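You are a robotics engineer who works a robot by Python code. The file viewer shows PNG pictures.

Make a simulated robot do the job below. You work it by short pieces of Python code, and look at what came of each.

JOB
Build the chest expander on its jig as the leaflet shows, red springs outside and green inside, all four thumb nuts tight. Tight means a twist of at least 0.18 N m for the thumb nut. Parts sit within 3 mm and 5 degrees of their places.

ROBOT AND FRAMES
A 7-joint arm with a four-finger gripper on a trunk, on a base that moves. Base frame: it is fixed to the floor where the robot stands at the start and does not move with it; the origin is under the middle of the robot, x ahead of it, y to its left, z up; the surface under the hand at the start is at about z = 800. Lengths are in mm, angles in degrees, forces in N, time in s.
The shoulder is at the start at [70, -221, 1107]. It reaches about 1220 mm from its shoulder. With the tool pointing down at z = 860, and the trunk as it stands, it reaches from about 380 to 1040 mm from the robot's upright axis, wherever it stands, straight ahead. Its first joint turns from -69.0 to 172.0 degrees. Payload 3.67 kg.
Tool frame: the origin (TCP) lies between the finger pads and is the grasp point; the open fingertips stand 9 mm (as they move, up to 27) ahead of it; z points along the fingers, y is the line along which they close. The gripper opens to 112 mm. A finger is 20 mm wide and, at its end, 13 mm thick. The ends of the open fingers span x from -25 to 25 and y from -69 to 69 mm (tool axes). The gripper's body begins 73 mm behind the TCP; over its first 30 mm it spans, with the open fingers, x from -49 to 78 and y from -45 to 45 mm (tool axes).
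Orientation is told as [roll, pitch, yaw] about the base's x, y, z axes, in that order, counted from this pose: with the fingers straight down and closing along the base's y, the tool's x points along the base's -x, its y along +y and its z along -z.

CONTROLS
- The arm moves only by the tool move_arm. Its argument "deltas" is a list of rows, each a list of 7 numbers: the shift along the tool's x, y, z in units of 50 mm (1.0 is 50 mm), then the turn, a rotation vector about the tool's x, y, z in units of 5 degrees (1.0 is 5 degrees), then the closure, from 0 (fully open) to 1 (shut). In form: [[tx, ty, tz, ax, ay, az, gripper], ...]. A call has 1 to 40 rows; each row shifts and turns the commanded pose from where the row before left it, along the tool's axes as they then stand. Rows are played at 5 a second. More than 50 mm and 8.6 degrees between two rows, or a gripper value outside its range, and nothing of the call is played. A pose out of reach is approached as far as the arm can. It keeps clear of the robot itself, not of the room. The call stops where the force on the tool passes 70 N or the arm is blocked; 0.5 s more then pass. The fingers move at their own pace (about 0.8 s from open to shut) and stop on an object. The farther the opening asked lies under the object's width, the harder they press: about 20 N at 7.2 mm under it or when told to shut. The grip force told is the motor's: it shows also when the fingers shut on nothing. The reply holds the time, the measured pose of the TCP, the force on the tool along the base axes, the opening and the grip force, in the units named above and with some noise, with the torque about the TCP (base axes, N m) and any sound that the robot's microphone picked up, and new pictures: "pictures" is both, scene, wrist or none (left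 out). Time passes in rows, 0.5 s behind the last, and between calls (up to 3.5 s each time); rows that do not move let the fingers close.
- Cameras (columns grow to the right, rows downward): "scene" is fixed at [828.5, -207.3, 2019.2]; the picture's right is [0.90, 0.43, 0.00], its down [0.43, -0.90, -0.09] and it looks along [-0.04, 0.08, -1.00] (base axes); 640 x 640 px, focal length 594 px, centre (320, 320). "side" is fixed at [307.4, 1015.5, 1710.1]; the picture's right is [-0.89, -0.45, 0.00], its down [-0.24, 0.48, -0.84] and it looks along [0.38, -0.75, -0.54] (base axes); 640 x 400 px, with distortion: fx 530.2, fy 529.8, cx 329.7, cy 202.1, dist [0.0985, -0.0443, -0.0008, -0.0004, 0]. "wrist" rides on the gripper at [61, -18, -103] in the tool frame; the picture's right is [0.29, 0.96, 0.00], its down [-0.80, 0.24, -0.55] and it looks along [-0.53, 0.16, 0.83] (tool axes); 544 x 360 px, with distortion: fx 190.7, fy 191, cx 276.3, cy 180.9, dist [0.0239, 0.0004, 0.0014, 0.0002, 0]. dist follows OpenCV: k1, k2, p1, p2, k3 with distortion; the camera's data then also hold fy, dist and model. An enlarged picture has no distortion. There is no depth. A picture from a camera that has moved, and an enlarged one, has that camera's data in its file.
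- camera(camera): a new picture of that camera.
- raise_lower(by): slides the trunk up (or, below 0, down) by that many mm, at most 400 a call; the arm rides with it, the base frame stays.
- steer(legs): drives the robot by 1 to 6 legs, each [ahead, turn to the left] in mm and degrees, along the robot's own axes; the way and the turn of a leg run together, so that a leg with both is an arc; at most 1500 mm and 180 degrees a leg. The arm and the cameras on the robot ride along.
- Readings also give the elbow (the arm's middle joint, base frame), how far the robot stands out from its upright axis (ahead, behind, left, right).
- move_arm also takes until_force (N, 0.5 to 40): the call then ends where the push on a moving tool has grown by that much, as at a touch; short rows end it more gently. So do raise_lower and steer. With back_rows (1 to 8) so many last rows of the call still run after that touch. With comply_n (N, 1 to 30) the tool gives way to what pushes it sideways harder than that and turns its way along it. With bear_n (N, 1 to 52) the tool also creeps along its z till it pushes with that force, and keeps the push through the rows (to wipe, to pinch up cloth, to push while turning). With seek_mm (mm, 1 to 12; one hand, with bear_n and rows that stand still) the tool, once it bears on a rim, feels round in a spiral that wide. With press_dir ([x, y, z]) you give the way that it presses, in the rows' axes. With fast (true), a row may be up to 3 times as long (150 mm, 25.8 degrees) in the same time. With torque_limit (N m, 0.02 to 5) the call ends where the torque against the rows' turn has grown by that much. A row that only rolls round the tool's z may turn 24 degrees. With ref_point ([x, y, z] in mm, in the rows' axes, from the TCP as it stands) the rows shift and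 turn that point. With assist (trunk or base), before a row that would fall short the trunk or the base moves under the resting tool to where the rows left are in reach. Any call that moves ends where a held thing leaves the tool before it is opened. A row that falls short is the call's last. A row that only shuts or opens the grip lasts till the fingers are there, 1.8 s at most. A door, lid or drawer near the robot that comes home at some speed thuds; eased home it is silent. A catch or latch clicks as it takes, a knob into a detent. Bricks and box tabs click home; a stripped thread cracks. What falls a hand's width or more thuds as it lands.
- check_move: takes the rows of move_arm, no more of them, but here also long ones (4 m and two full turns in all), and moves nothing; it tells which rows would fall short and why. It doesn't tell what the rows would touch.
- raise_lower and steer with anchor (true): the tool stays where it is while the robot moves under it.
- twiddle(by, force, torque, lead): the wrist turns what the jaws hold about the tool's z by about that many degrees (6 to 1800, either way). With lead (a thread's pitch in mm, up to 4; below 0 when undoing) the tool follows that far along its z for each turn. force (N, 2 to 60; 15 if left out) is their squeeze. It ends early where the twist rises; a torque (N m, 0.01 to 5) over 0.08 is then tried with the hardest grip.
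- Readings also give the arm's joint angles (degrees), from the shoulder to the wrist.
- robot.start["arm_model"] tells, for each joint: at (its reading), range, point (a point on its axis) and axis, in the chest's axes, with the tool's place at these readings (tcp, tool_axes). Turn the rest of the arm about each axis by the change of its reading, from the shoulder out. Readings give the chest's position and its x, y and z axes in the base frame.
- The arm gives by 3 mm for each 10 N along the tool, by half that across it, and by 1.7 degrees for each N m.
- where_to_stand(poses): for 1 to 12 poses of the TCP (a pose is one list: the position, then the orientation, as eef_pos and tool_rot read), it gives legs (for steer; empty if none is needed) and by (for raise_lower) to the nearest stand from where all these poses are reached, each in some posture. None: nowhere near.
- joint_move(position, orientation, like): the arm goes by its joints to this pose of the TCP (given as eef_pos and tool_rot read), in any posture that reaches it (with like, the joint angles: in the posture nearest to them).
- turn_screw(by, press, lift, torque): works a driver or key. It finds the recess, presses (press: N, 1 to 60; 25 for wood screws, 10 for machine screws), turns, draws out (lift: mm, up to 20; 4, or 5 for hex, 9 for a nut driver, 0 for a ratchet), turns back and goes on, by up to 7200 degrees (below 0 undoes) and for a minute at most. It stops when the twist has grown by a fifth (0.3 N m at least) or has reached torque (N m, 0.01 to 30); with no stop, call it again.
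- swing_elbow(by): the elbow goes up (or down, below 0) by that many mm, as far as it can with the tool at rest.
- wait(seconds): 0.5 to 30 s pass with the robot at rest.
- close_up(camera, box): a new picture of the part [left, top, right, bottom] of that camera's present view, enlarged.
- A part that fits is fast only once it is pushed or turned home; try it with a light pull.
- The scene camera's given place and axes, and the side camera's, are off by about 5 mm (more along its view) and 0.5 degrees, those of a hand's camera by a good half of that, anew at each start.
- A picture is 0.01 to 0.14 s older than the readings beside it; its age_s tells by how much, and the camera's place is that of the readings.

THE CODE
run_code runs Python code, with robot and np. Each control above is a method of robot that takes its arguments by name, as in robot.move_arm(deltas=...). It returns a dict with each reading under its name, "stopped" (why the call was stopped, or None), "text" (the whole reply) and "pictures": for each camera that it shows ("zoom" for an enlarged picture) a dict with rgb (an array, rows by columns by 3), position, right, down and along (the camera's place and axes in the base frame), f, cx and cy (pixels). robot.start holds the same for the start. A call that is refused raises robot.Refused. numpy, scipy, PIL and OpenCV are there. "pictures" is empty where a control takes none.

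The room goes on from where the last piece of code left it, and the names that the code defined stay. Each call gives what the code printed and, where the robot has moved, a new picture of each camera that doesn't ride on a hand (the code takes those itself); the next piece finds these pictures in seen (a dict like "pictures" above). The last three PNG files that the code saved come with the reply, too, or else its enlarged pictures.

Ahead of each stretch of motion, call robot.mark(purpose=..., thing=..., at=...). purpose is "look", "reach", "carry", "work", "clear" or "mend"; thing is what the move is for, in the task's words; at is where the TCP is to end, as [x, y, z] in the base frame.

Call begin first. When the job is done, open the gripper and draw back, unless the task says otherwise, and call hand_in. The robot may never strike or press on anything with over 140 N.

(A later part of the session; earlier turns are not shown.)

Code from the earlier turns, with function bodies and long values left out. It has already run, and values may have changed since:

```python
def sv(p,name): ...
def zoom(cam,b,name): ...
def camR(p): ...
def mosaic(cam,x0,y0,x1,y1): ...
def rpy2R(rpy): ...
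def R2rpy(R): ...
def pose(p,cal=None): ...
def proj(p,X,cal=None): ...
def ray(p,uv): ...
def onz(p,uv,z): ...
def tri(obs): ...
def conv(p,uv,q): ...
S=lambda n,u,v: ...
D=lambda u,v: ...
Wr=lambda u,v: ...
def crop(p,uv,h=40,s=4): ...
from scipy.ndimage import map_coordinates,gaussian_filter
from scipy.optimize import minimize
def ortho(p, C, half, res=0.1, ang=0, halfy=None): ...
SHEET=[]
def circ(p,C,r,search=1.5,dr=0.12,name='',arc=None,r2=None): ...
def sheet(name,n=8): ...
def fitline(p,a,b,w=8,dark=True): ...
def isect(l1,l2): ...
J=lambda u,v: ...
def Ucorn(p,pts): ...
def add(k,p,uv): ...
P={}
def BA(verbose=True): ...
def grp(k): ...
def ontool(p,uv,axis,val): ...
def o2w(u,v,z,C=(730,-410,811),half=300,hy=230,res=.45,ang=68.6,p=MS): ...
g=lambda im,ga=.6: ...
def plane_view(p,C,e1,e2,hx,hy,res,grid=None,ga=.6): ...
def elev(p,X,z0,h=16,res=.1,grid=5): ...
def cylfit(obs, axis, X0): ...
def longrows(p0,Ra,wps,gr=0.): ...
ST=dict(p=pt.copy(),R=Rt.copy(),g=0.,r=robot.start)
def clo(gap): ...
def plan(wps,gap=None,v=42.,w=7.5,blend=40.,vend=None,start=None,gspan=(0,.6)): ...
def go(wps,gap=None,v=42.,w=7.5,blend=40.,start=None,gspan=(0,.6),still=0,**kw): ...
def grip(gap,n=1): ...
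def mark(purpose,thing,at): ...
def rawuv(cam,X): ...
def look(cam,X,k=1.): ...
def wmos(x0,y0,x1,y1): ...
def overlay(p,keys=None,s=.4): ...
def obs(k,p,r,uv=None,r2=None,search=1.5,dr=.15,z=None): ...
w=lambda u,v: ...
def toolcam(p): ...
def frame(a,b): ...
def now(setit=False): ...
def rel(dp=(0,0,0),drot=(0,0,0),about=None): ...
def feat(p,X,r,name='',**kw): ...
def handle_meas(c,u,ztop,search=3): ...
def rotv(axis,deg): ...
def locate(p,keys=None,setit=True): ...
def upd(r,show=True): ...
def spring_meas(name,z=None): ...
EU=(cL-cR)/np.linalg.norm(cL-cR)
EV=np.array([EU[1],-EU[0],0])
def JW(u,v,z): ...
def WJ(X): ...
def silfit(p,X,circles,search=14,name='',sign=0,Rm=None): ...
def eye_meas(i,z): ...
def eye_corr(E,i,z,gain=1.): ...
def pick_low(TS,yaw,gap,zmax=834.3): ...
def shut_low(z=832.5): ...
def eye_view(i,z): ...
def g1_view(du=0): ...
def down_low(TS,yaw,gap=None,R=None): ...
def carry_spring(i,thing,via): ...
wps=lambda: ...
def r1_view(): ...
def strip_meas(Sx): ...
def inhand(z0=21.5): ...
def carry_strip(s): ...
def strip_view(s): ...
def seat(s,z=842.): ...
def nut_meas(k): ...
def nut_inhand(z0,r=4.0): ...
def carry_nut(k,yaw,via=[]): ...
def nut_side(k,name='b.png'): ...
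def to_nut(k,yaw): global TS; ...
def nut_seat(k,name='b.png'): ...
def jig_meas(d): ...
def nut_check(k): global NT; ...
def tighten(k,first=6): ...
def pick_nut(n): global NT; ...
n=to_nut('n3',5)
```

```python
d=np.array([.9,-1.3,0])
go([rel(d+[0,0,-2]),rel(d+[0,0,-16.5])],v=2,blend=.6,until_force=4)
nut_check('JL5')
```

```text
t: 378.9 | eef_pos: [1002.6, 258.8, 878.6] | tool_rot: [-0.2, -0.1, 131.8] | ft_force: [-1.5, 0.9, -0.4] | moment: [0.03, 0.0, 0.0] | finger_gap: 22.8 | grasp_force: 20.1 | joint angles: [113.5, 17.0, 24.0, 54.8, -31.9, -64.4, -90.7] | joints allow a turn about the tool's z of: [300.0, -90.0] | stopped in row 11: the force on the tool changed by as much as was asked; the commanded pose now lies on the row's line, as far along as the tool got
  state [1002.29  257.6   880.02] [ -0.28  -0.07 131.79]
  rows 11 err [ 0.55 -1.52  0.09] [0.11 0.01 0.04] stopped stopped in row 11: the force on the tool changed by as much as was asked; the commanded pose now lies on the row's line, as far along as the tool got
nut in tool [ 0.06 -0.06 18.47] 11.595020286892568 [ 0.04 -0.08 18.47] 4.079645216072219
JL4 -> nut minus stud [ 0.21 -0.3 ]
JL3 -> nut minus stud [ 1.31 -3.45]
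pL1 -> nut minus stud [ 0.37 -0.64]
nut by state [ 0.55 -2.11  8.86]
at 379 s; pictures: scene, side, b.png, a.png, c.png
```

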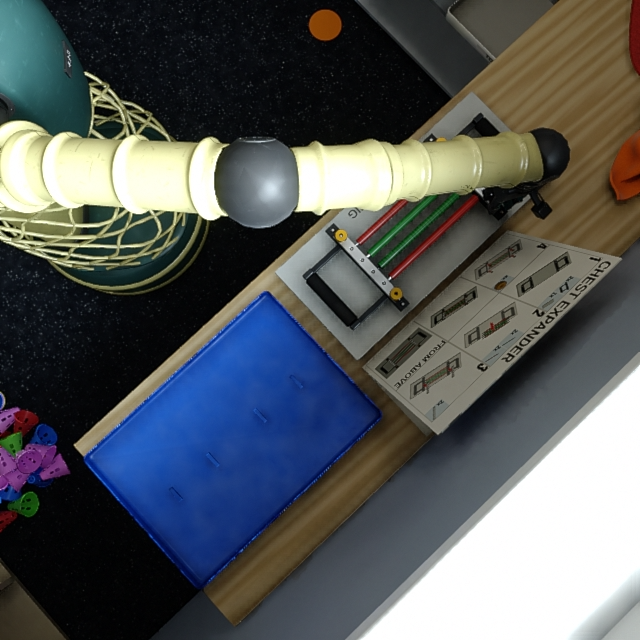

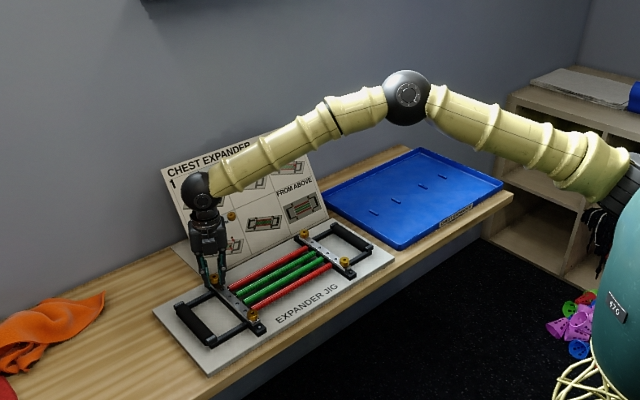

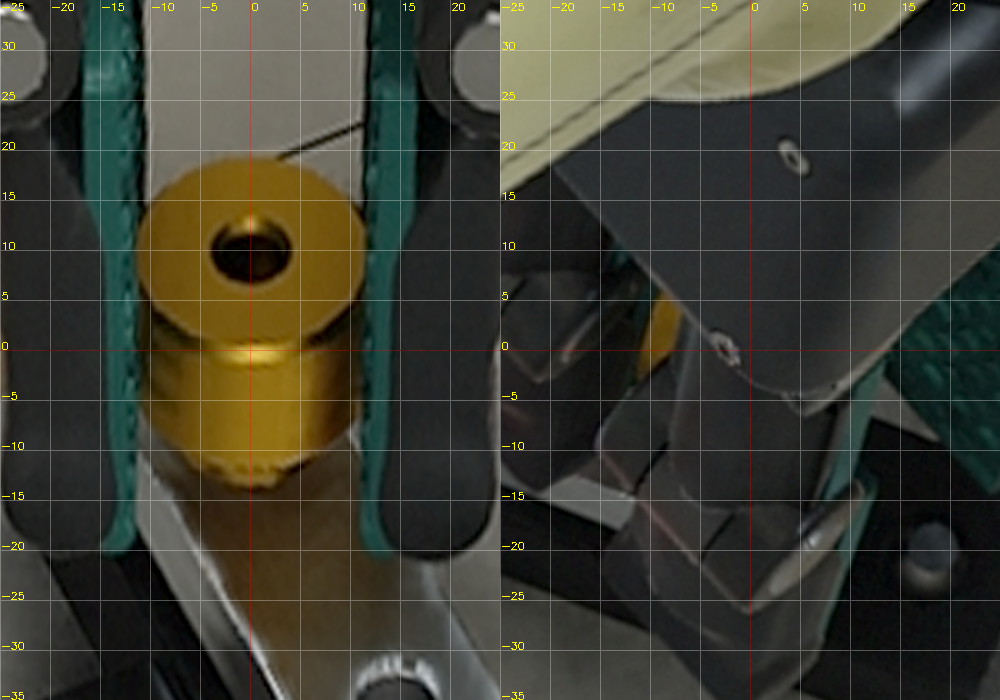

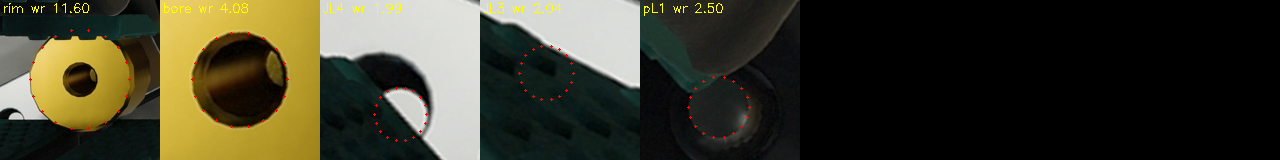

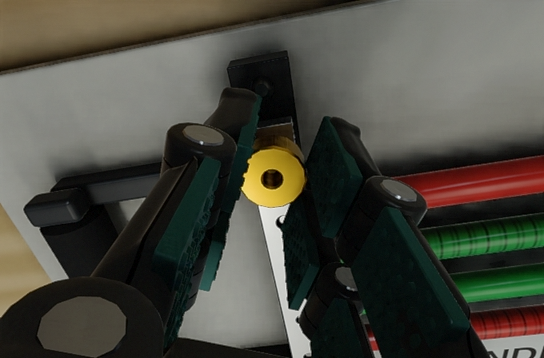

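```python
tighten('JL5',8)
```

```text
t: 381.3 | eef_pos: [1002.7, 258.6, 878.1] | tool_rot: [0.4, 0.0, -12.3] | ft_force: [2.2, 2.6, 3.2] | moment: [0.0, 0.04, 0.04] | finger_gap: 22.8 | grasp_force: 19.8 | joint angles: [115.8, 4.2, -3.2, 54.7, 1.5, -60.7, 37.9] | joints allow a turn about the tool's z of: [150.0, -230.0]
  state [1002.09  258.46  879.63] [  0.35  -0.01 -12.29]
t: 429.4 | eef_pos: [1002.7, 257.0, 878.5] | tool_rot: [-0.1, 0.4, -31.2] | ft_force: [0.1, -0.8, -0.4] | mean force: [-0.79, 0.21, 0.42] | moment: [-0.02, 0.0, -0.02] | finger_gap: 35.2 | grasp_force: 0.0 | joint angles: [115.1, 1.7, -8.5, 53.9, 8.3, -62.0, 53.7] | fingers rolled: 971.0 | strokes: 9 | stopped: it turns too hard, or the strokes slip, at about 0.23 N m
  state [1002.19  257.77  879.66] [ -0.21   0.44 -31.17]
nut in tool [ 0.11  0.22 20.76] 11.7984209289149 [ 0.35  0.22 20.76] 4.139603813943103
at 429 s; pictures: scene, side, b.png, c.png, a.png
```

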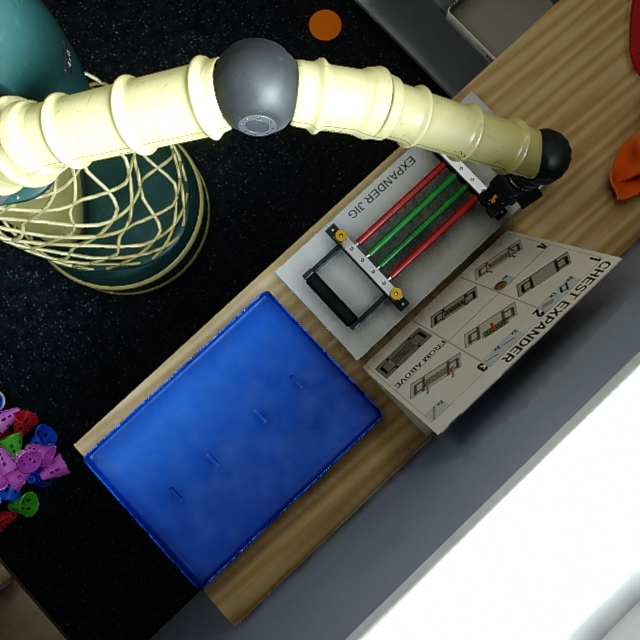

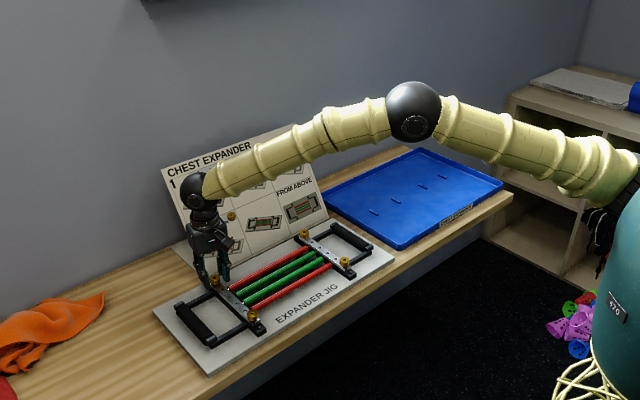

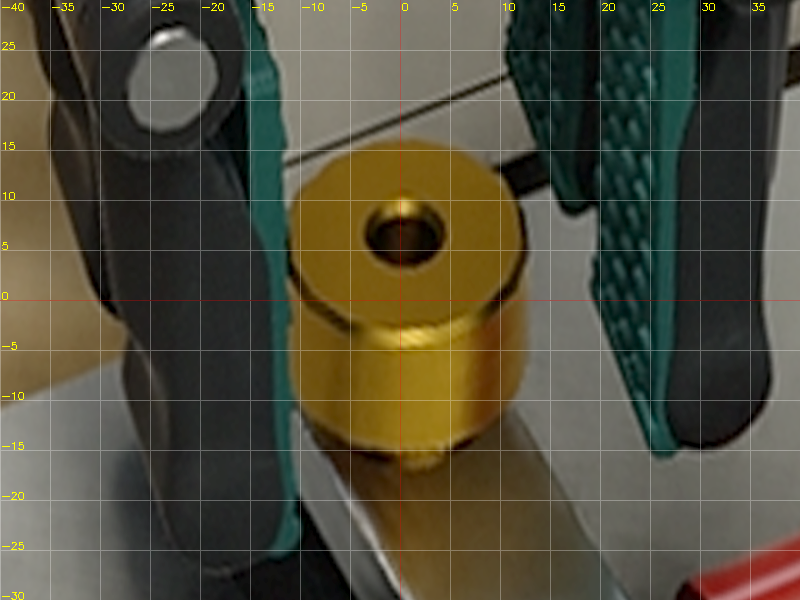

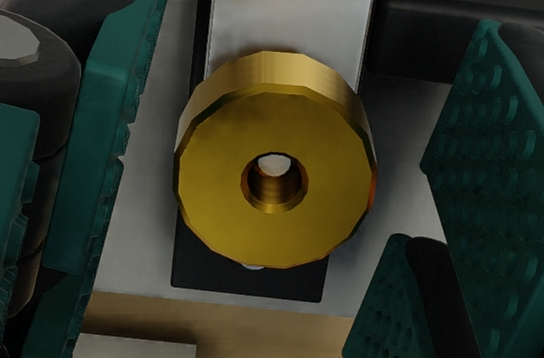

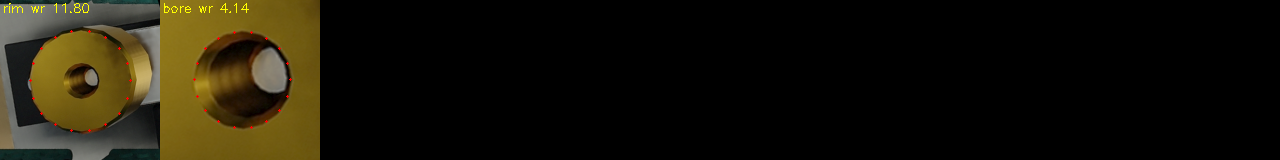

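```python
mark('work','thumb nut',ST['p']-[0,0,6.5])
go([rel([0,0,-6.5])],v=4,still=1)
r=grip(0,3); print('Mz0',r['moment']); a0=look('wrist',P['JL5']+[0,0,6.3]); y0_=R2rpy(ST['R'])[2]
r=upd(robot.move_arm(deltas=[[0,0,0,0,0,.5,1.]]*16,torque_limit=.27))
a1=look('wrist',P['JL5']+[0,0,6.3]); print('turned',y0_-R2rpy(ST['R'])[2])
X=P['JL5']+[0,0,6.3]; sv(np.hstack([plane_view(a,X,EU,-EV,16,16,.06,None,.7) for a in (a0,a1)]),'a.png')
```

```text
t: 430.4 | eef_pos: [1002.7, 258.2, 872.4] | tool_rot: [-0.1, 0.4, -31.2] | ft_force: [0.6, 0.6, 0.5] | moment: [-0.02, 0.0, 0.0] | finger_gap: 35.2 | grasp_force: 0.1 | joint angles: [114.7, 1.7, -8.5, 54.0, 8.3, -61.7, 53.7] | joints allow a turn about the tool's z of: [130.0, -250.0]
  state [1002.1   258.46  873.97] [ -0.19   0.45 -31.17]
  rows 5 err [-0.09  0.68  0.81] [ 0.02 -0.01  0.01] stopped None
t: 431.4 | eef_pos: [1002.3, 258.3, 872.1] | tool_rot: [-0.1, 0.4, -31.2] | ft_force: [1.3, 2.8, -0.4] | mean force: [0.73, 1.39, 0.14] | moment: [0.03, 0.02, 0.03] | finger_gap: 22.8 | grasp_force: 19.6 | joint angles: [114.8, 1.7, -8.5, 54.1, 8.3, -61.5, 53.6] | joints allow a turn about the tool's z of: [130.0, -250.0]
  state [1001.71  258.56  873.68] [ -0.17   0.45 -31.16]
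Mz0 [0.03, 0.02, 0.03]
t: 432.3 | eef_pos: [1002.3, 258.3, 872.2] | tool_rot: [-0.2, 0.7, -32.8] | ft_force: [-0.8, 1.4, 1.1] | moment: [0.0, -0.01, -0.19] | finger_gap: 22.8 | grasp_force: 20.0 | joint angles: [114.7, 1.6, -8.7, 54.0, 8.7, -61.7, 55.0] | joints allow a turn about the tool's z of: [130.0, -250.0] | stopped in row 3: the torque grew by the amount asked; the commanded pose is now the measured one
  state [1001.81  259.18  872.79] [ -0.2    0.7  -32.77]
turned 1.6031351412273835
at 432 s; pictures: scene, side, a.png
```

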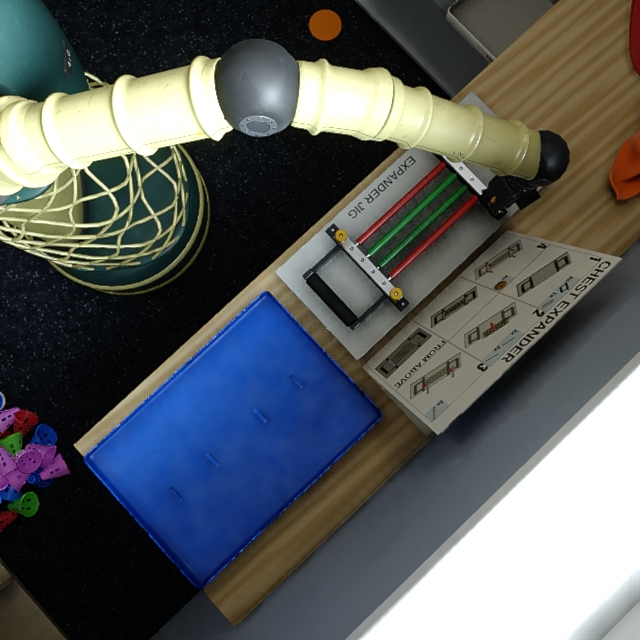

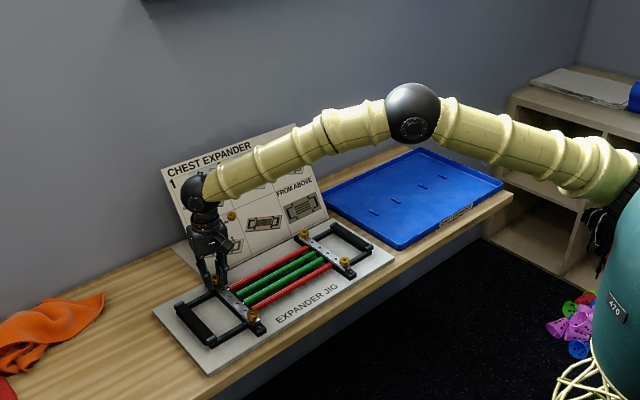

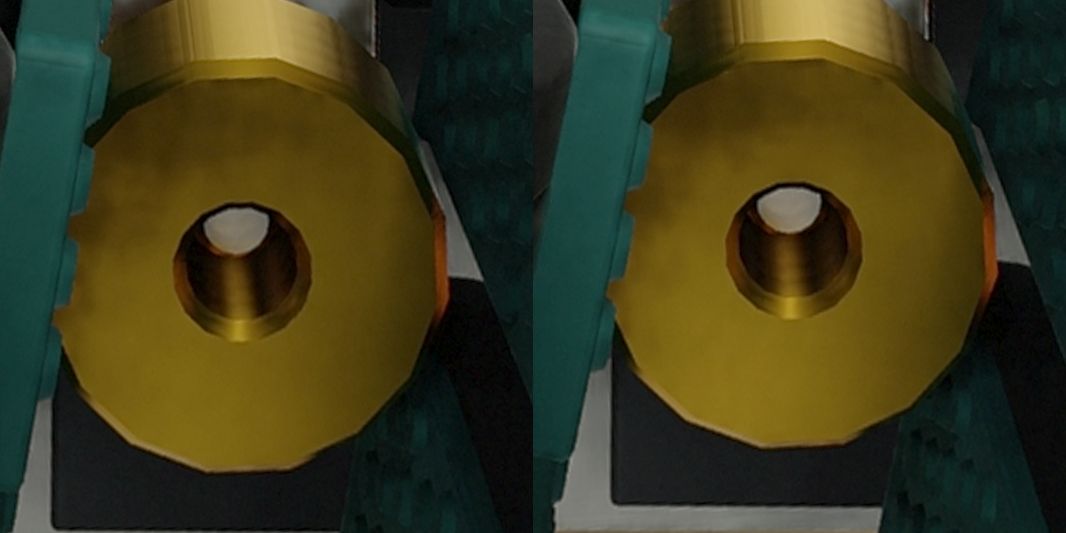

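```python
r=upd(robot.move_arm(deltas=[[0,0,0,0,0,.2,1.]]*4,torque_limit=.65))
a2=look('wrist',P['JL5']+[0,0,6.3]); print('turned',y0_-R2rpy(ST['R'])[2])
def nut_angle(p,X):
    _,Y,rr=circ(p,X,11.6,search=2,dr=.03); SHEET.clear(); res=.04; im=ortho(p,Y,14,res).astype(float); im=gaussian_filter(np.sqrt(im[...,0]+8),1.5)
    th=np.radians(np.arange(0,360,.5)); best=[]
    def sc(x):
        a=(th-np.radians(x[0]))%(np.pi/8)-np.pi/16; r=x[3]/np.cos(a)
        f=lambda q:map_coordinates(im,[349.5-(x[2]+q*np.sin(th))/res,349.5+(x[1]+q*np.cos(th))/res],order=1)
        return -np.mean(np.abs(f(r-.06)-f(r+.06)))
    b=min((minimize(sc,[a,0,0,rr-.06],method='Nelder-Mead',options=dict(initial_simplex=np.array([a,0,0,rr-.06])+np.vstack([np.zeros(4),np.diag([2,.1,.1,.08])]))) for a in (0,5,10,15,20)),key=lambda s:s.fun)
    return round(b.x[0]%22.5,2)
print([nut_angle(a,X) for a in (a0,a1,a2)])
sv(np.hstack([plane_view(a,X,EU,-EV,16,16,.075,None,.7) for a in (a0,a1,a2)]),'a.png')
```

```text
t: 433.4 | eef_pos: [1002.3, 258.3, 872.1] | tool_rot: [-0.3, 0.5, -36.2] | ft_force: [0.2, 0.0, 1.2] | moment: [0.09, -0.01, 0.14] | finger_gap: 22.8 | grasp_force: 20.2 | joint angles: [114.7, 1.2, -9.4, 54.0, 9.5, -61.7, 58.2] | joints allow a turn about the tool's z of: [130.0, -260.0]
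  state [1002.65  258.59  872.98] [ -0.32   0.48 -36.18]
turned 5.0130843591105005
[np.float64(14.62), np.float64(15.13), np.float64(15.18)]
at 433 s; pictures: scene, side, a.png
```

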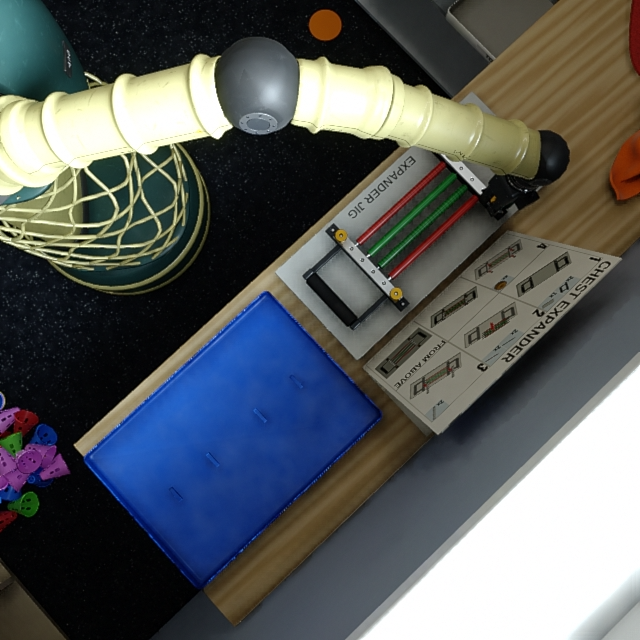

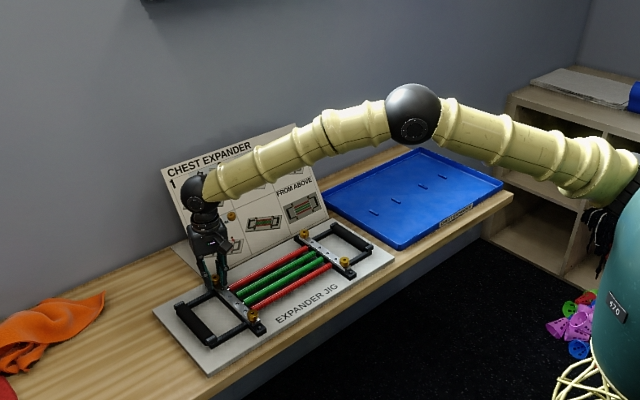

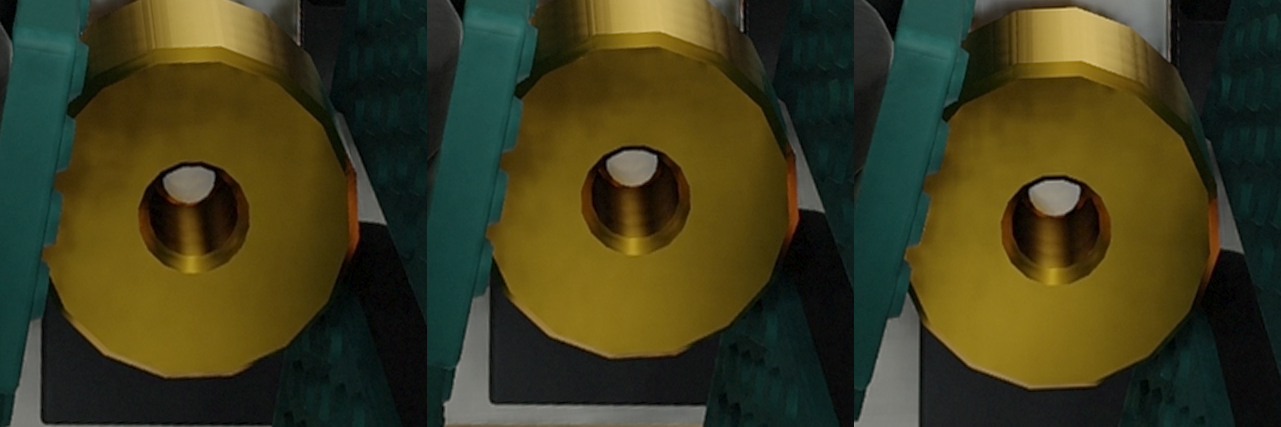

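```python
r=upd(robot.move_arm(deltas=[[0,0,0,0,0,.2,1.]]*4,torque_limit=.35))
a3=look('wrist',P['JL5']+[0,0,6.3]); print('turned',y0_-R2rpy(ST['R'])[2],nut_angle(a3,X))
sv(np.hstack([plane_view(a,X,EU,-EV,16,16,.075,None,.7) for a in (a0,a2,a3)]),'a.png')
```

```text
t: 434.5 | eef_pos: [1002.3, 258.3, 872.1] | tool_rot: [-0.4, 0.6, -40.2] | ft_force: [-0.8, 0.9, 2.8] | moment: [0.04, -0.05, 0.2] | finger_gap: 22.8 | grasp_force: 19.7 | joint angles: [114.5, 1.0, -10.1, 53.9, 10.5, -62.0, 61.6] | joints allow a turn about the tool's z of: [120.0, -260.0]
  state [1002.16  258.43  873.27] [ -0.39   0.68 -40.25]
turned 9.086813347600376 14.31
at 434 s; pictures: scene, side, a.png
```

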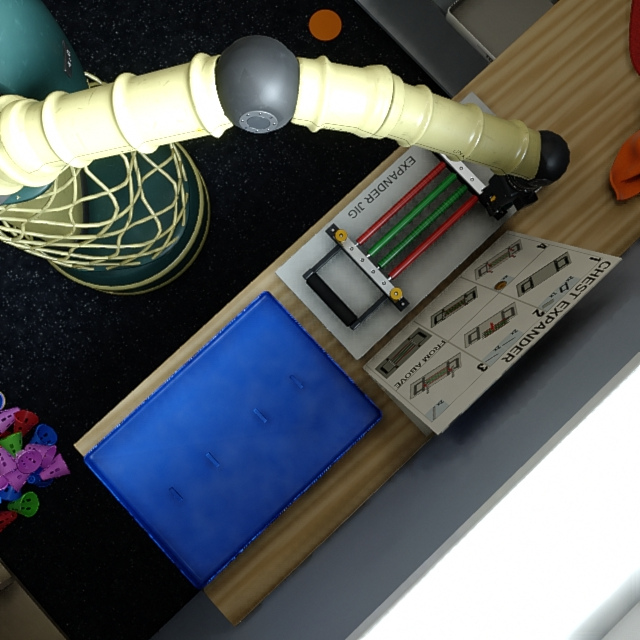

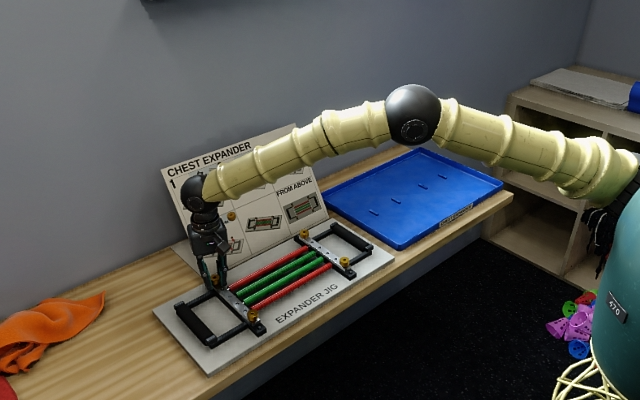

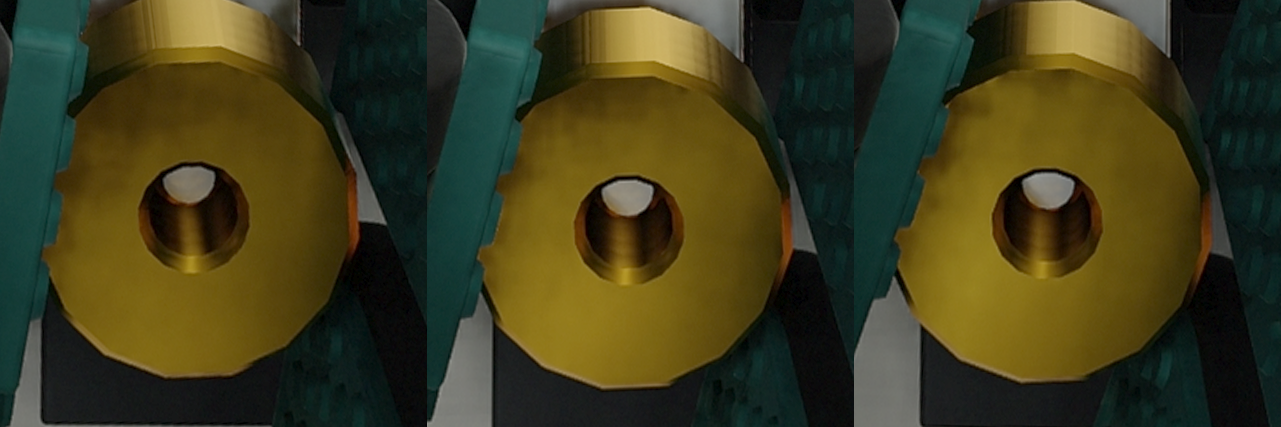

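```python
r=upd(robot.move_arm(deltas=[[0,0,0,0,0,.9,1.]]*5))
a4=look('wrist',P['JL5']+[0,0,6.3]); print('turned',y0_-R2rpy(ST['R'])[2],nut_angle(a4,X))
mark('clear','thumb nut',ST['p'])
grip(36)
a5=look('wrist',P['JL5']+[0,0,6.3]); print(nut_angle(a5,X))
sv(np.hstack([plane_view(a,X,EU,-EV,16,16,.075,None,.7) for a in (a3,a4,a5)]),'a.png')
```

```text
t: 435.7 | eef_pos: [1002.3, 258.0, 871.9] | tool_rot: [0.0, 0.6, -62.5] | ft_force: [1.5, 1.0, 0.2] | moment: [0.06, -0.08, 0.19] | finger_gap: 22.8 | grasp_force: 19.2 | joint angles: [114.4, -0.9, -14.1, 54.5, 15.7, -61.7, 81.4] | joints allow a turn about the tool's z of: [100.0, -280.0]
  state [1002.54  258.15  872.6 ] [ -0.1    0.63 -62.45]
turned 31.288825335760684 11.81
t: 436.3 | eef_pos: [1002.5, 255.4, 873.3] | tool_rot: [-0.3, 0.7, -62.9] | ft_force: [-0.6, -0.7, -0.4] | mean force: [0.94, 1.15, 0.11] | moment: [0.0, 0.04, -0.01] | finger_gap: 36.1 | grasp_force: 0.1 | joint angles: [114.4, -0.9, -14.2, 54.5, 15.8, -61.9, 81.7] | joints allow a turn about the tool's z of: [100.0, -280.0]
  state [1001.68  256.25  874.09] [ -0.33   0.72 -62.91]
11.68
at 436 s; pictures: scene, side, a.png
```

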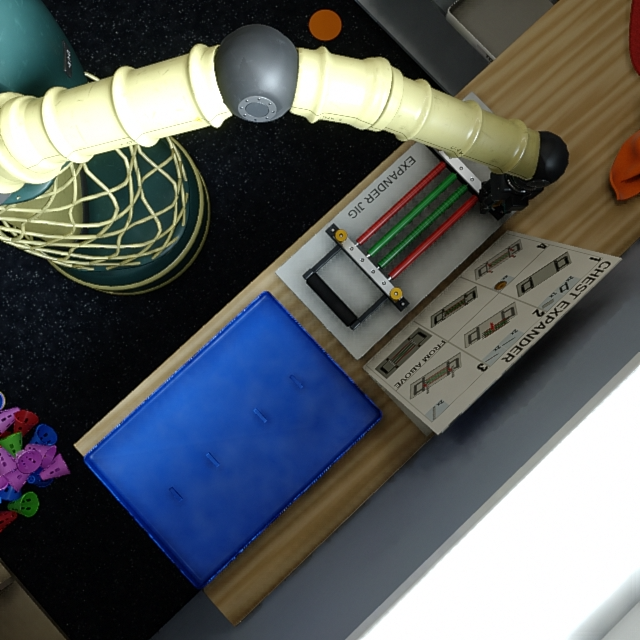

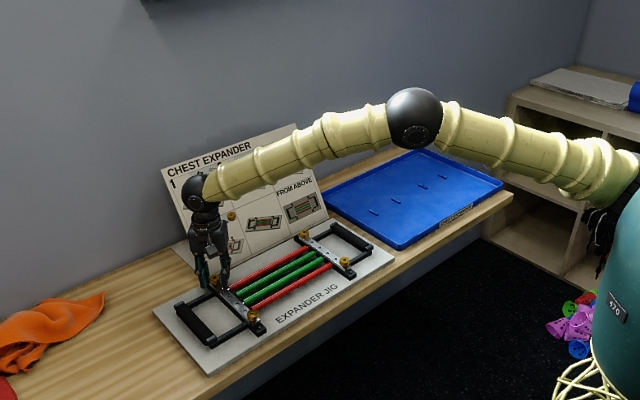

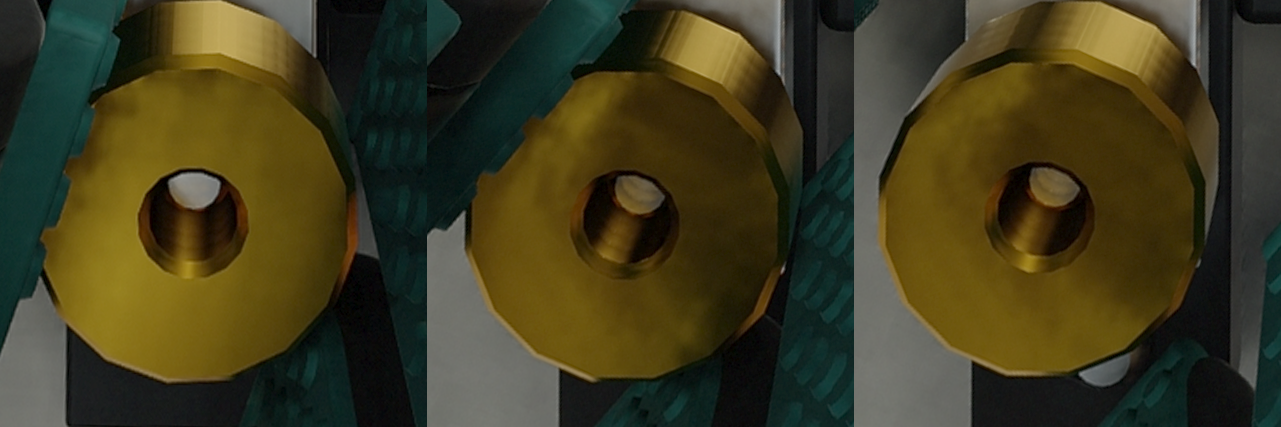

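```python
X=np.array([852.7,317.95,859.0]); TS=np.r_[X[:2],874.]
mark('reach','thumb nut',TS)
go([rel([0,0,26]),(TS+[0,0,28],[0,0,-50]),(TS+[0,0,16],None)],blend=10,v=30,still=2)
n=nut_inhand(ST['p'][2]-859); assert np.hypot(n[0],n[1])<4.5
go([rel(ST['R']@[n[0]*.8,n[1]*.8,3]),rel(ST['R']@[n[0]*.8,n[1]*.8,ST['p'][2]-874.5])],v=5,blend=1,still=2)
n=nut_inhand(ST['p'][2]-859); b0=look('wrist',X); print(nut_angle(b0,X))
```

```text
t: 438.9 | eef_pos: [851.0, 319.4, 889.0] | tool_rot: [-0.1, -0.4, -49.8] | ft_force: [0.0, 0.7, -0.1] | mean force: [0.03, 0.06, -0.03] | moment: [-0.04, 0.05, -0.03] | finger_gap: 36.1 | grasp_force: 0.2 | joint angles: [126.9, -10.0, -7.7, 77.8, 15.4, -50.6, 74.8] | joints allow a turn about the tool's z of: [60.0, -290.0]
  state [851.89 319.53 889.65] [ -0.19  -0.31 -49.85]
  rows 11 err [-0.81  1.58 -0.35] [-0.36 -0.05  0.14] stopped None
nut in tool [-1.76 -0.02 30.65] 11.597518890965498 [-1.79 -0.01 30.65] 4.088909610517684
t: 440.6 | eef_pos: [854.4, 319.7, 873.3] | tool_rot: [-0.1, -0.3, -49.9] | ft_force: [0.1, 0.1, -0.4] | mean force: [-0.02, -0.38, -0.04] | moment: [0.03, -0.03, -0.01] | finger_gap: 36.1 | grasp_force: 0.2 | joint angles: [125.6, -9.9, -7.8, 77.4, 15.5, -49.7, 74.7] | joints allow a turn about the tool's z of: [70.0, -290.0]
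  state [854.08 319.6  874.26] [ -0.18  -0.27 -49.88]
  rows 8 err [ 1.27  1.26 -0.25] [ 0.04  0.02 -0.02] stopped None
nut in tool [-0.56 -1.84 15.26] 11.62974745577185 [-0.58 -1.83 15.26] 4.1002923692590985
13.84
at 441 s; pictures: scene, side, c.png
```

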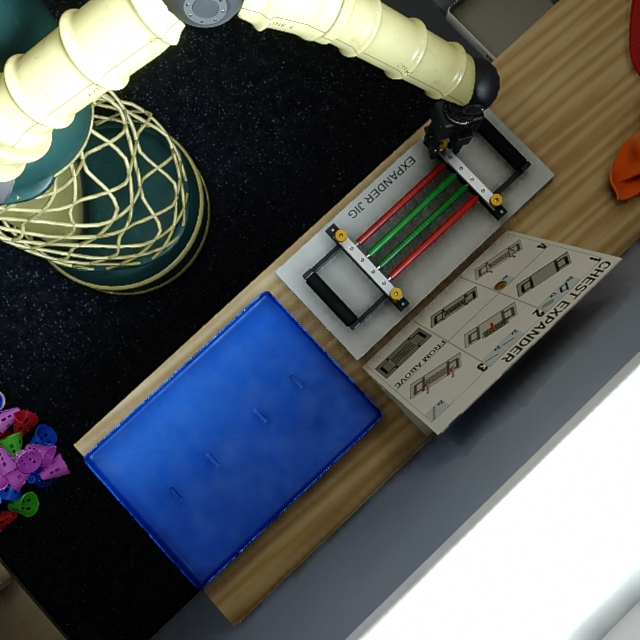

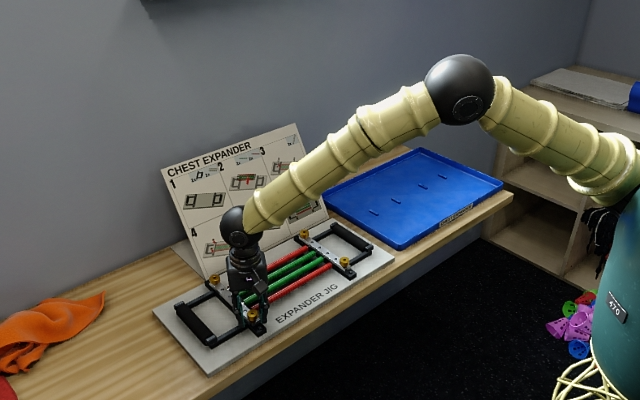

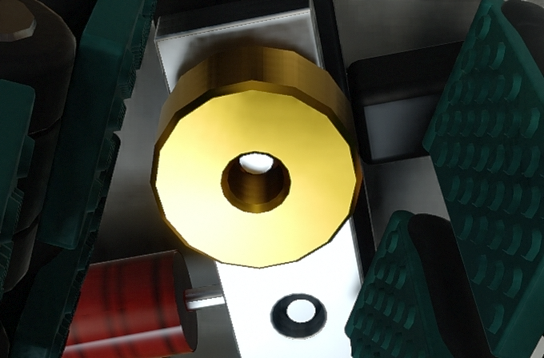

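```python
mark('work','thumb nut',TS)
g0=ST['g']; ST['g']=1.
r=upd(robot.move_arm(deltas=[[-.003,-.034,0,0,0,0,g0]]+[[0,0,0,0,0,0,1.]]*2+[[0,0,0,0,0,.9,1.]]*4))
b1=look('wrist',X); print(nut_angle(b0,X),nut_angle(b1,X))
sv(np.hstack([plane_view(a,X,EU,-EV,16,16,.075,None,.7) for a in (b0,b1)]),'a.png')
```

```text
t: 442.7 | eef_pos: [852.9, 318.3, 873.4] | tool_rot: [-0.2, -0.3, -67.7] | ft_force: [0.3, -2.0, 0.7] | moment: [-0.06, -0.03, 0.11] | finger_gap: 22.2 | grasp_force: 19.9 | joint angles: [125.2, -12.5, -11.3, 77.5, 21.0, -50.8, 89.0] | joints allow a turn about the tool's z of: [50.0, -310.0]
  state [853.06 318.38 874.3 ] [ -0.31  -0.33 -67.66]
13.84 11.27
at 443 s; pictures: scene, side, a.png
```

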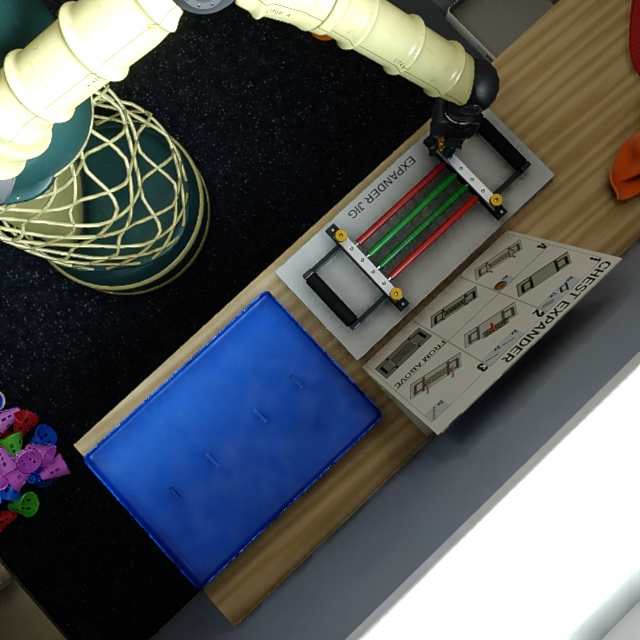

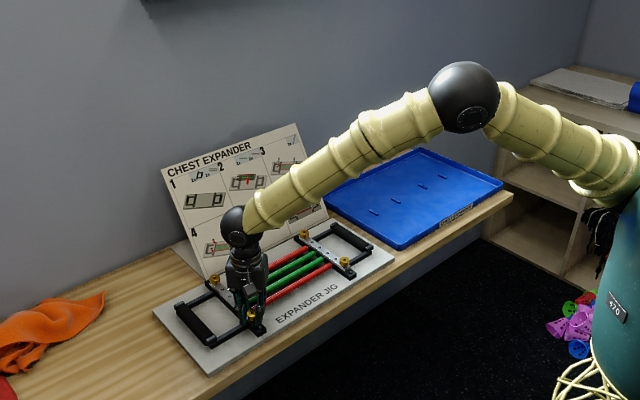

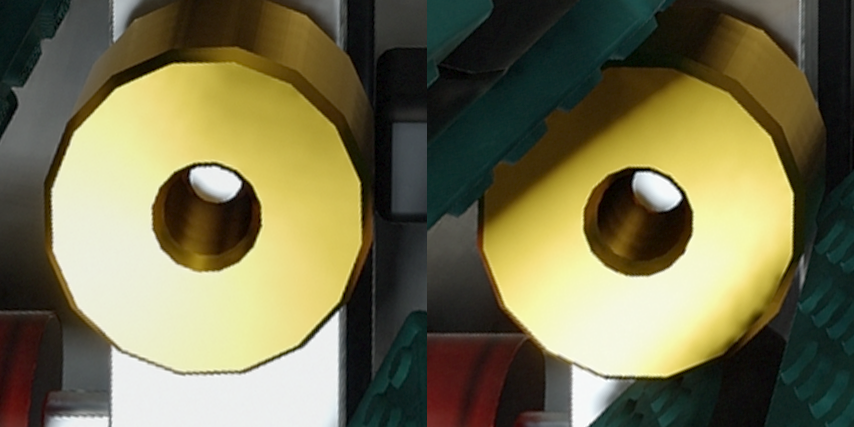

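```python
r=upd(robot.move_arm(deltas=[[0,0,0,0,0,.9,1.]]*3))
b2=look('wrist',X); print(nut_angle(b2,X))
```

```text
t: 443.6 | eef_pos: [852.9, 318.2, 873.3] | tool_rot: [-0.1, -0.4, -81.0] | ft_force: [-0.6, -1.8, 0.4] | moment: [0.0, 0.02, 0.26] | finger_gap: 22.8 | grasp_force: 20.5 | joint angles: [125.2, -12.7, -11.6, 77.6, 21.4, -50.7, 102.1] | joints allow a turn about the tool's z of: [50.0, -320.0]
  state [853.15 317.53 873.67] [ -0.07  -0.3  -80.97]
10.32
at 444 s; pictures: scene, side, 947_zoom.png
```

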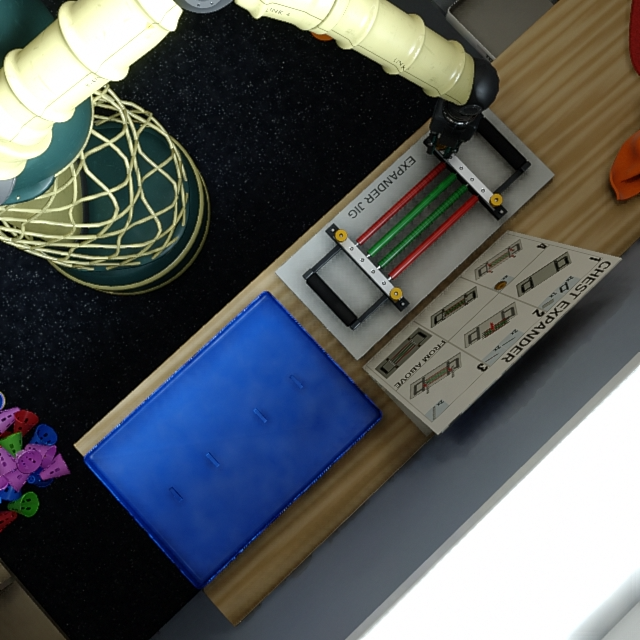

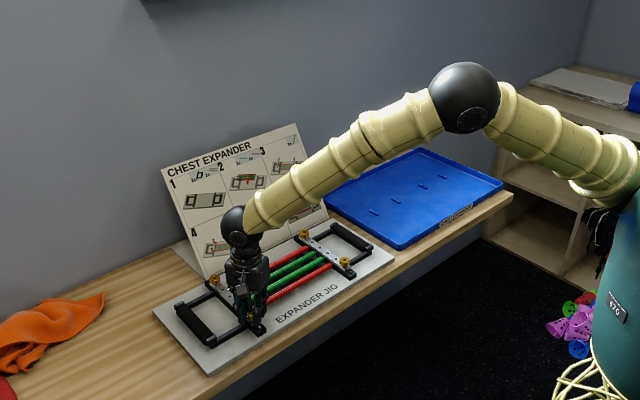

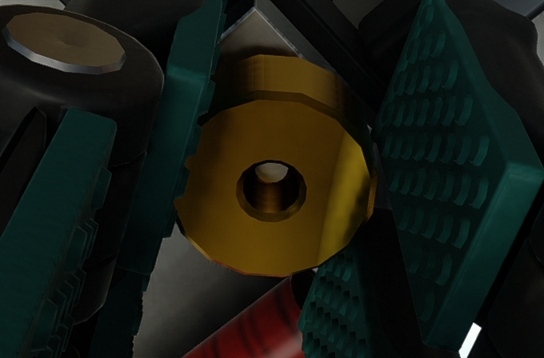

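```python
def final_twist(X,yaw):
    mark('clear','thumb nut',ST['p']); grip(36)
    TS=np.r_[X[:2],874.]; mark('reach','thumb nut',TS)
    go([rel([0,0,26]),(TS+[0,0,28],[0,0,yaw]),(TS+[0,0,16],None)],blend=10,v=36,still=3)
    n=nut_inhand(ST['p'][2]-859); assert np.hypot(n[0],n[1])<4.5
    go([rel(ST['R']@[n[0]*.6,n[1]*.6,3]),rel(ST['R']@[n[0]*.6,n[1]*.6,ST['p'][2]-874.5])],v=6,blend=1,still=1)
    n=nut_inhand(ST['p'][2]-859); b0=look('wrist',X); assert np.hypot(n[0],n[1])<3 and 871.5<ST['p'][2]<877
    mark('work','thumb nut',TS); g0=ST['g']; ST['g']=1.
    rows=[[float(n[0]+.3)/55,float(n[1])/55,0,0,0,0,g0]] if np.hypot(n[0]+.3,n[1])>.6 else []
    r=upd(robot.move_arm(deltas=rows+[[0,0,0,0,0,0,1.]]*2+[[0,0,0,0,0,.9,1.]]*7))
    b1=look('wrist',X); print('nut angle',nut_angle(b0,X),nut_angle(b1,X)); SHEET.clear()
final_twist(np.array([899.62,-1.54,859.1]),-25)
```

```text
t: 444.1 | eef_pos: [852.4, 317.3, 873.3] | tool_rot: [-0.2, -0.5, -81.5] | ft_force: [-0.3, -0.1, 0.6] | mean force: [0.39, -1.24, -0.31] | moment: [0.0, -0.01, -0.02] | finger_gap: 36.0 | grasp_force: 0.1 | joint angles: [125.2, -12.8, -11.6, 77.5, 21.6, -50.8, 102.6] | joints allow a turn about the tool's z of: [50.0, -320.0]
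  state [852.57 318.89 873.52] [ -0.21  -0.43 -81.51]
t: 447.5 | eef_pos: [897.6, -2.5, 887.6] | tool_rot: [0.0, 0.0, -25.1] | ft_force: [-0.2, 0.6, -0.7] | mean force: [0.15, -0.23, -0.29] | moment: [-0.01, 0.02, 0.02] | finger_gap: 36.0 | grasp_force: 0.1 | joint angles: [137.1, 16.8, -11.6, 93.7, -6.1, -41.1, 41.4] | joints allow a turn about the tool's z of: [180.0, -250.0]
  state [897.51  -2.62 888.11] [ -0.02   0.09 -25.12]
  rows 15 err [-2.11 -1.08 -1.89] [ 0.02  0.09 -0.12] stopped None
nut in tool [-0.21  2.12 29.11] 11.687097467753127 [-0.02  1.96 29.11] 4.082535715660697
t: 448.8 | eef_pos: [900.3, -1.4, 876.2] | tool_rot: [0.0, 0.0, -25.1] | ft_force: [0.3, -0.2, 0.3] | moment: [0.0, -0.05, -0.02] | finger_gap: 36.0 | grasp_force: 0.1 | joint angles: [135.8, 16.9, -11.3, 93.3, -6.0, -40.4, 41.3] | joints allow a turn about the tool's z of: [180.0, -250.0]
  state [900.24  -1.55 876.23] [ -0.04   0.06 -25.1 ]
  rows 6 err [ 2.1  -0.03  1.73] [-0.02 -0.02  0.02] stopped None
nut in tool [-0.01 -0.27 17.23] 11.812081926039939 [ 0.15 -0.49 17.23] 4.127826872215326
t: 451.2 | eef_pos: [900.1, -2.9, 875.1] | tool_rot: [0.3, 0.2, -56.2] | ft_force: [-0.8, -3.4, 2.1] | moment: [-0.05, 0.02, 0.16] | finger_gap: 22.4 | grasp_force: 19.3 | joint angles: [134.5, 11.6, -16.7, 93.5, 6.5, -40.1, 62.9] | joints allow a turn about the tool's z of: [150.0, -280.0]
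  state [899.93  -2.06 875.7 ] [  0.19   0.22 -56.18]
nut angle 0.45 0.1
at 451 s; pictures: scene, side, c.png
```

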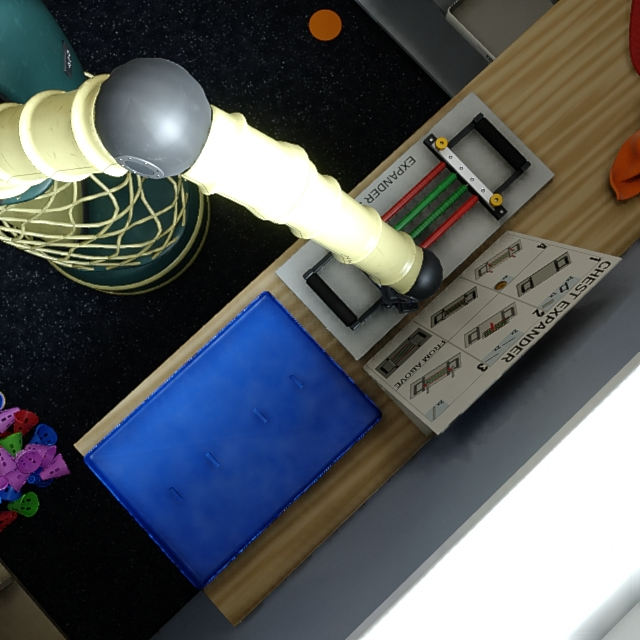

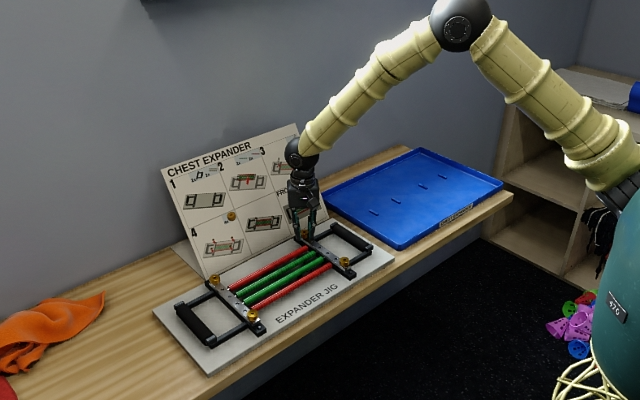

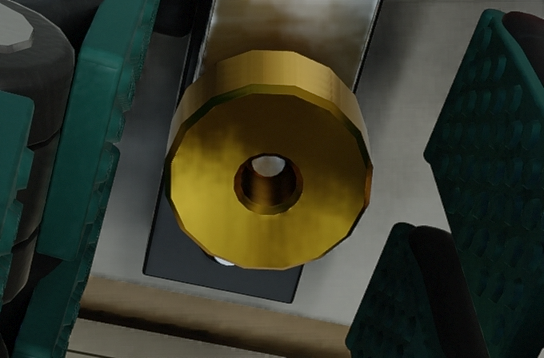

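```python
X=np.array([899.62,-1.54,859.1])
r=upd(robot.move_arm(deltas=[[0,0,0,0,0,.8,1.]]*3))
b2=look('wrist',X); print(nut_angle(b2,X))
```

```text
t: 452.1 | eef_pos: [900.0, -2.8, 875.0] | tool_rot: [0.1, 0.2, -67.9] | ft_force: [0.2, -3.4, 0.9] | moment: [-0.02, -0.03, 0.18] | finger_gap: 22.4 | grasp_force: 19.8 | joint angles: [133.9, 9.8, -18.4, 93.5, 10.4, -40.3, 71.8] | joints allow a turn about the tool's z of: [130.0, -300.0]
  state [900.14  -2.45 875.8 ] [  0.13   0.22 -67.93]
21.46
at 452 s; pictures: scene, side, 964_zoom.png
```

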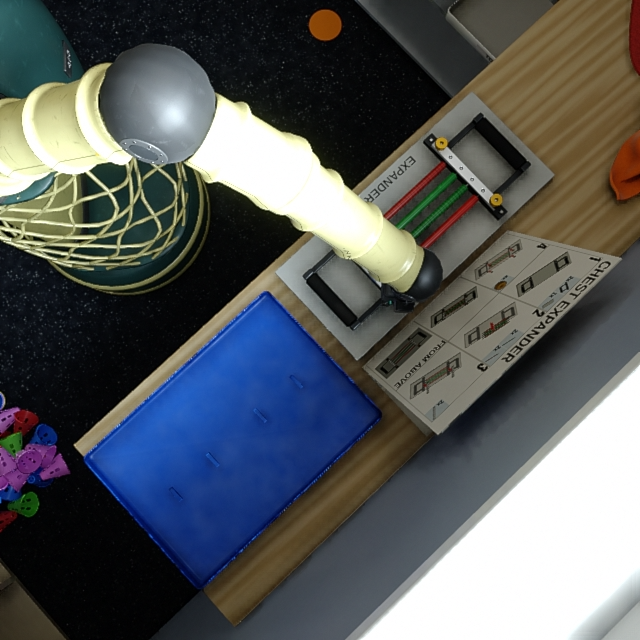

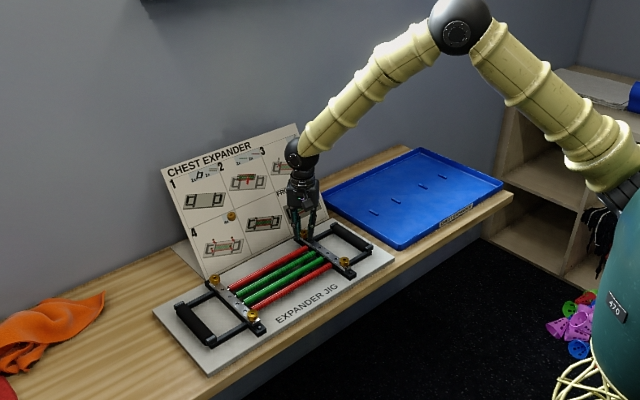

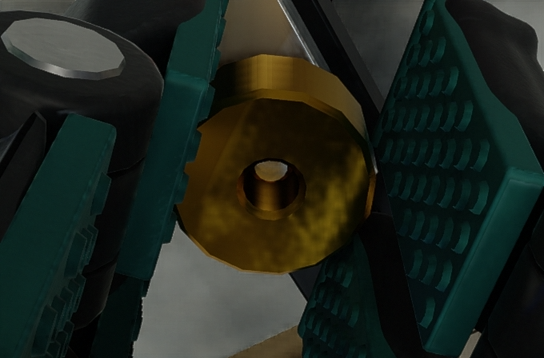

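```python
final_twist(np.array([750.6,57.05,858.95]),0)
```

```text
t: 452.7 | eef_pos: [899.7, -1.1, 874.4] | tool_rot: [0.1, 0.2, -68.7] | ft_force: [0.1, 0.8, 0.4] | mean force: [0.25, -1.1, 0.31] | moment: [0.01, 0.01, 0.01] | finger_gap: 36.4 | grasp_force: 0.0 | joint angles: [133.8, 9.6, -18.5, 93.5, 10.7, -40.3, 72.4] | joints allow a turn about the tool's z of: [130.0, -300.0]
  state [899.84  -0.15 875.39] [  0.08   0.22 -68.63]
t: 455.9 | eef_pos: [751.8, 56.0, 888.3] | tool_rot: [-0.1, -0.3, 0.3] | ft_force: [-0.2, 0.8, 0.4] | mean force: [-0.06, -0.4, -0.19] | moment: [-0.02, -0.01, 0.03] | finger_gap: 36.1 | grasp_force: 0.0 | joint angles: [145.1, 12.6, -5.3, 113.5, -14.6, -30.8, 32.3] | joints allow a turn about the tool's z of: [160.0, -250.0]
  state [751.4   55.89 889.7 ] [-0.1  -0.35  0.26]
  rows 15 err [ 0.8  -1.16 -0.3 ] [-0.1  -0.35  0.26] stopped None
nut in tool [ 0.01  1.48 30.7 ] 11.582953791793756 [-0.01  1.49 30.7 ] 4.070512317664213
t: 457.2 | eef_pos: [749.5, 56.7, 873.7] | tool_rot: [-0.1, -0.3, 0.3] | ft_force: [0.2, -0.3, -0.9] | moment: [-0.01, -0.01, -0.01] | finger_gap: 36.1 | grasp_force: 0.1 | joint angles: [143.7, 12.4, -5.2, 113.6, -14.5, -29.3, 32.4] | joints allow a turn about the tool's z of: [170.0, -250.0]
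  state [749.21  56.78 874.76] [-0.13 -0.27  0.26]
  rows 6 err [-2.27  0.02  0.26] [-0.03  0.08 -0.01] stopped None
nut in tool [-1.23  0.26 15.76] 11.604101487519305 [-1.23  0.26 15.76] 4.085062466758254
t: 459.8 | eef_pos: [750.8, 56.6, 873.9] | tool_rot: [0.2, -0.2, -31.1] | ft_force: [0.6, 2.3, 1.0] | moment: [0.11, 0.03, 0.14] | finger_gap: 22.9 | grasp_force: 19.6 | joint angles: [143.0, 7.1, -9.1, 113.4, -0.3, -28.6, 51.3] | joints allow a turn about the tool's z of: [130.0, -280.0]
  state [750.68  57.04 874.81] [  0.19  -0.16 -31.04]
nut angle 13.42 9.69
at 460 s; pictures: scene, side, c.png
```

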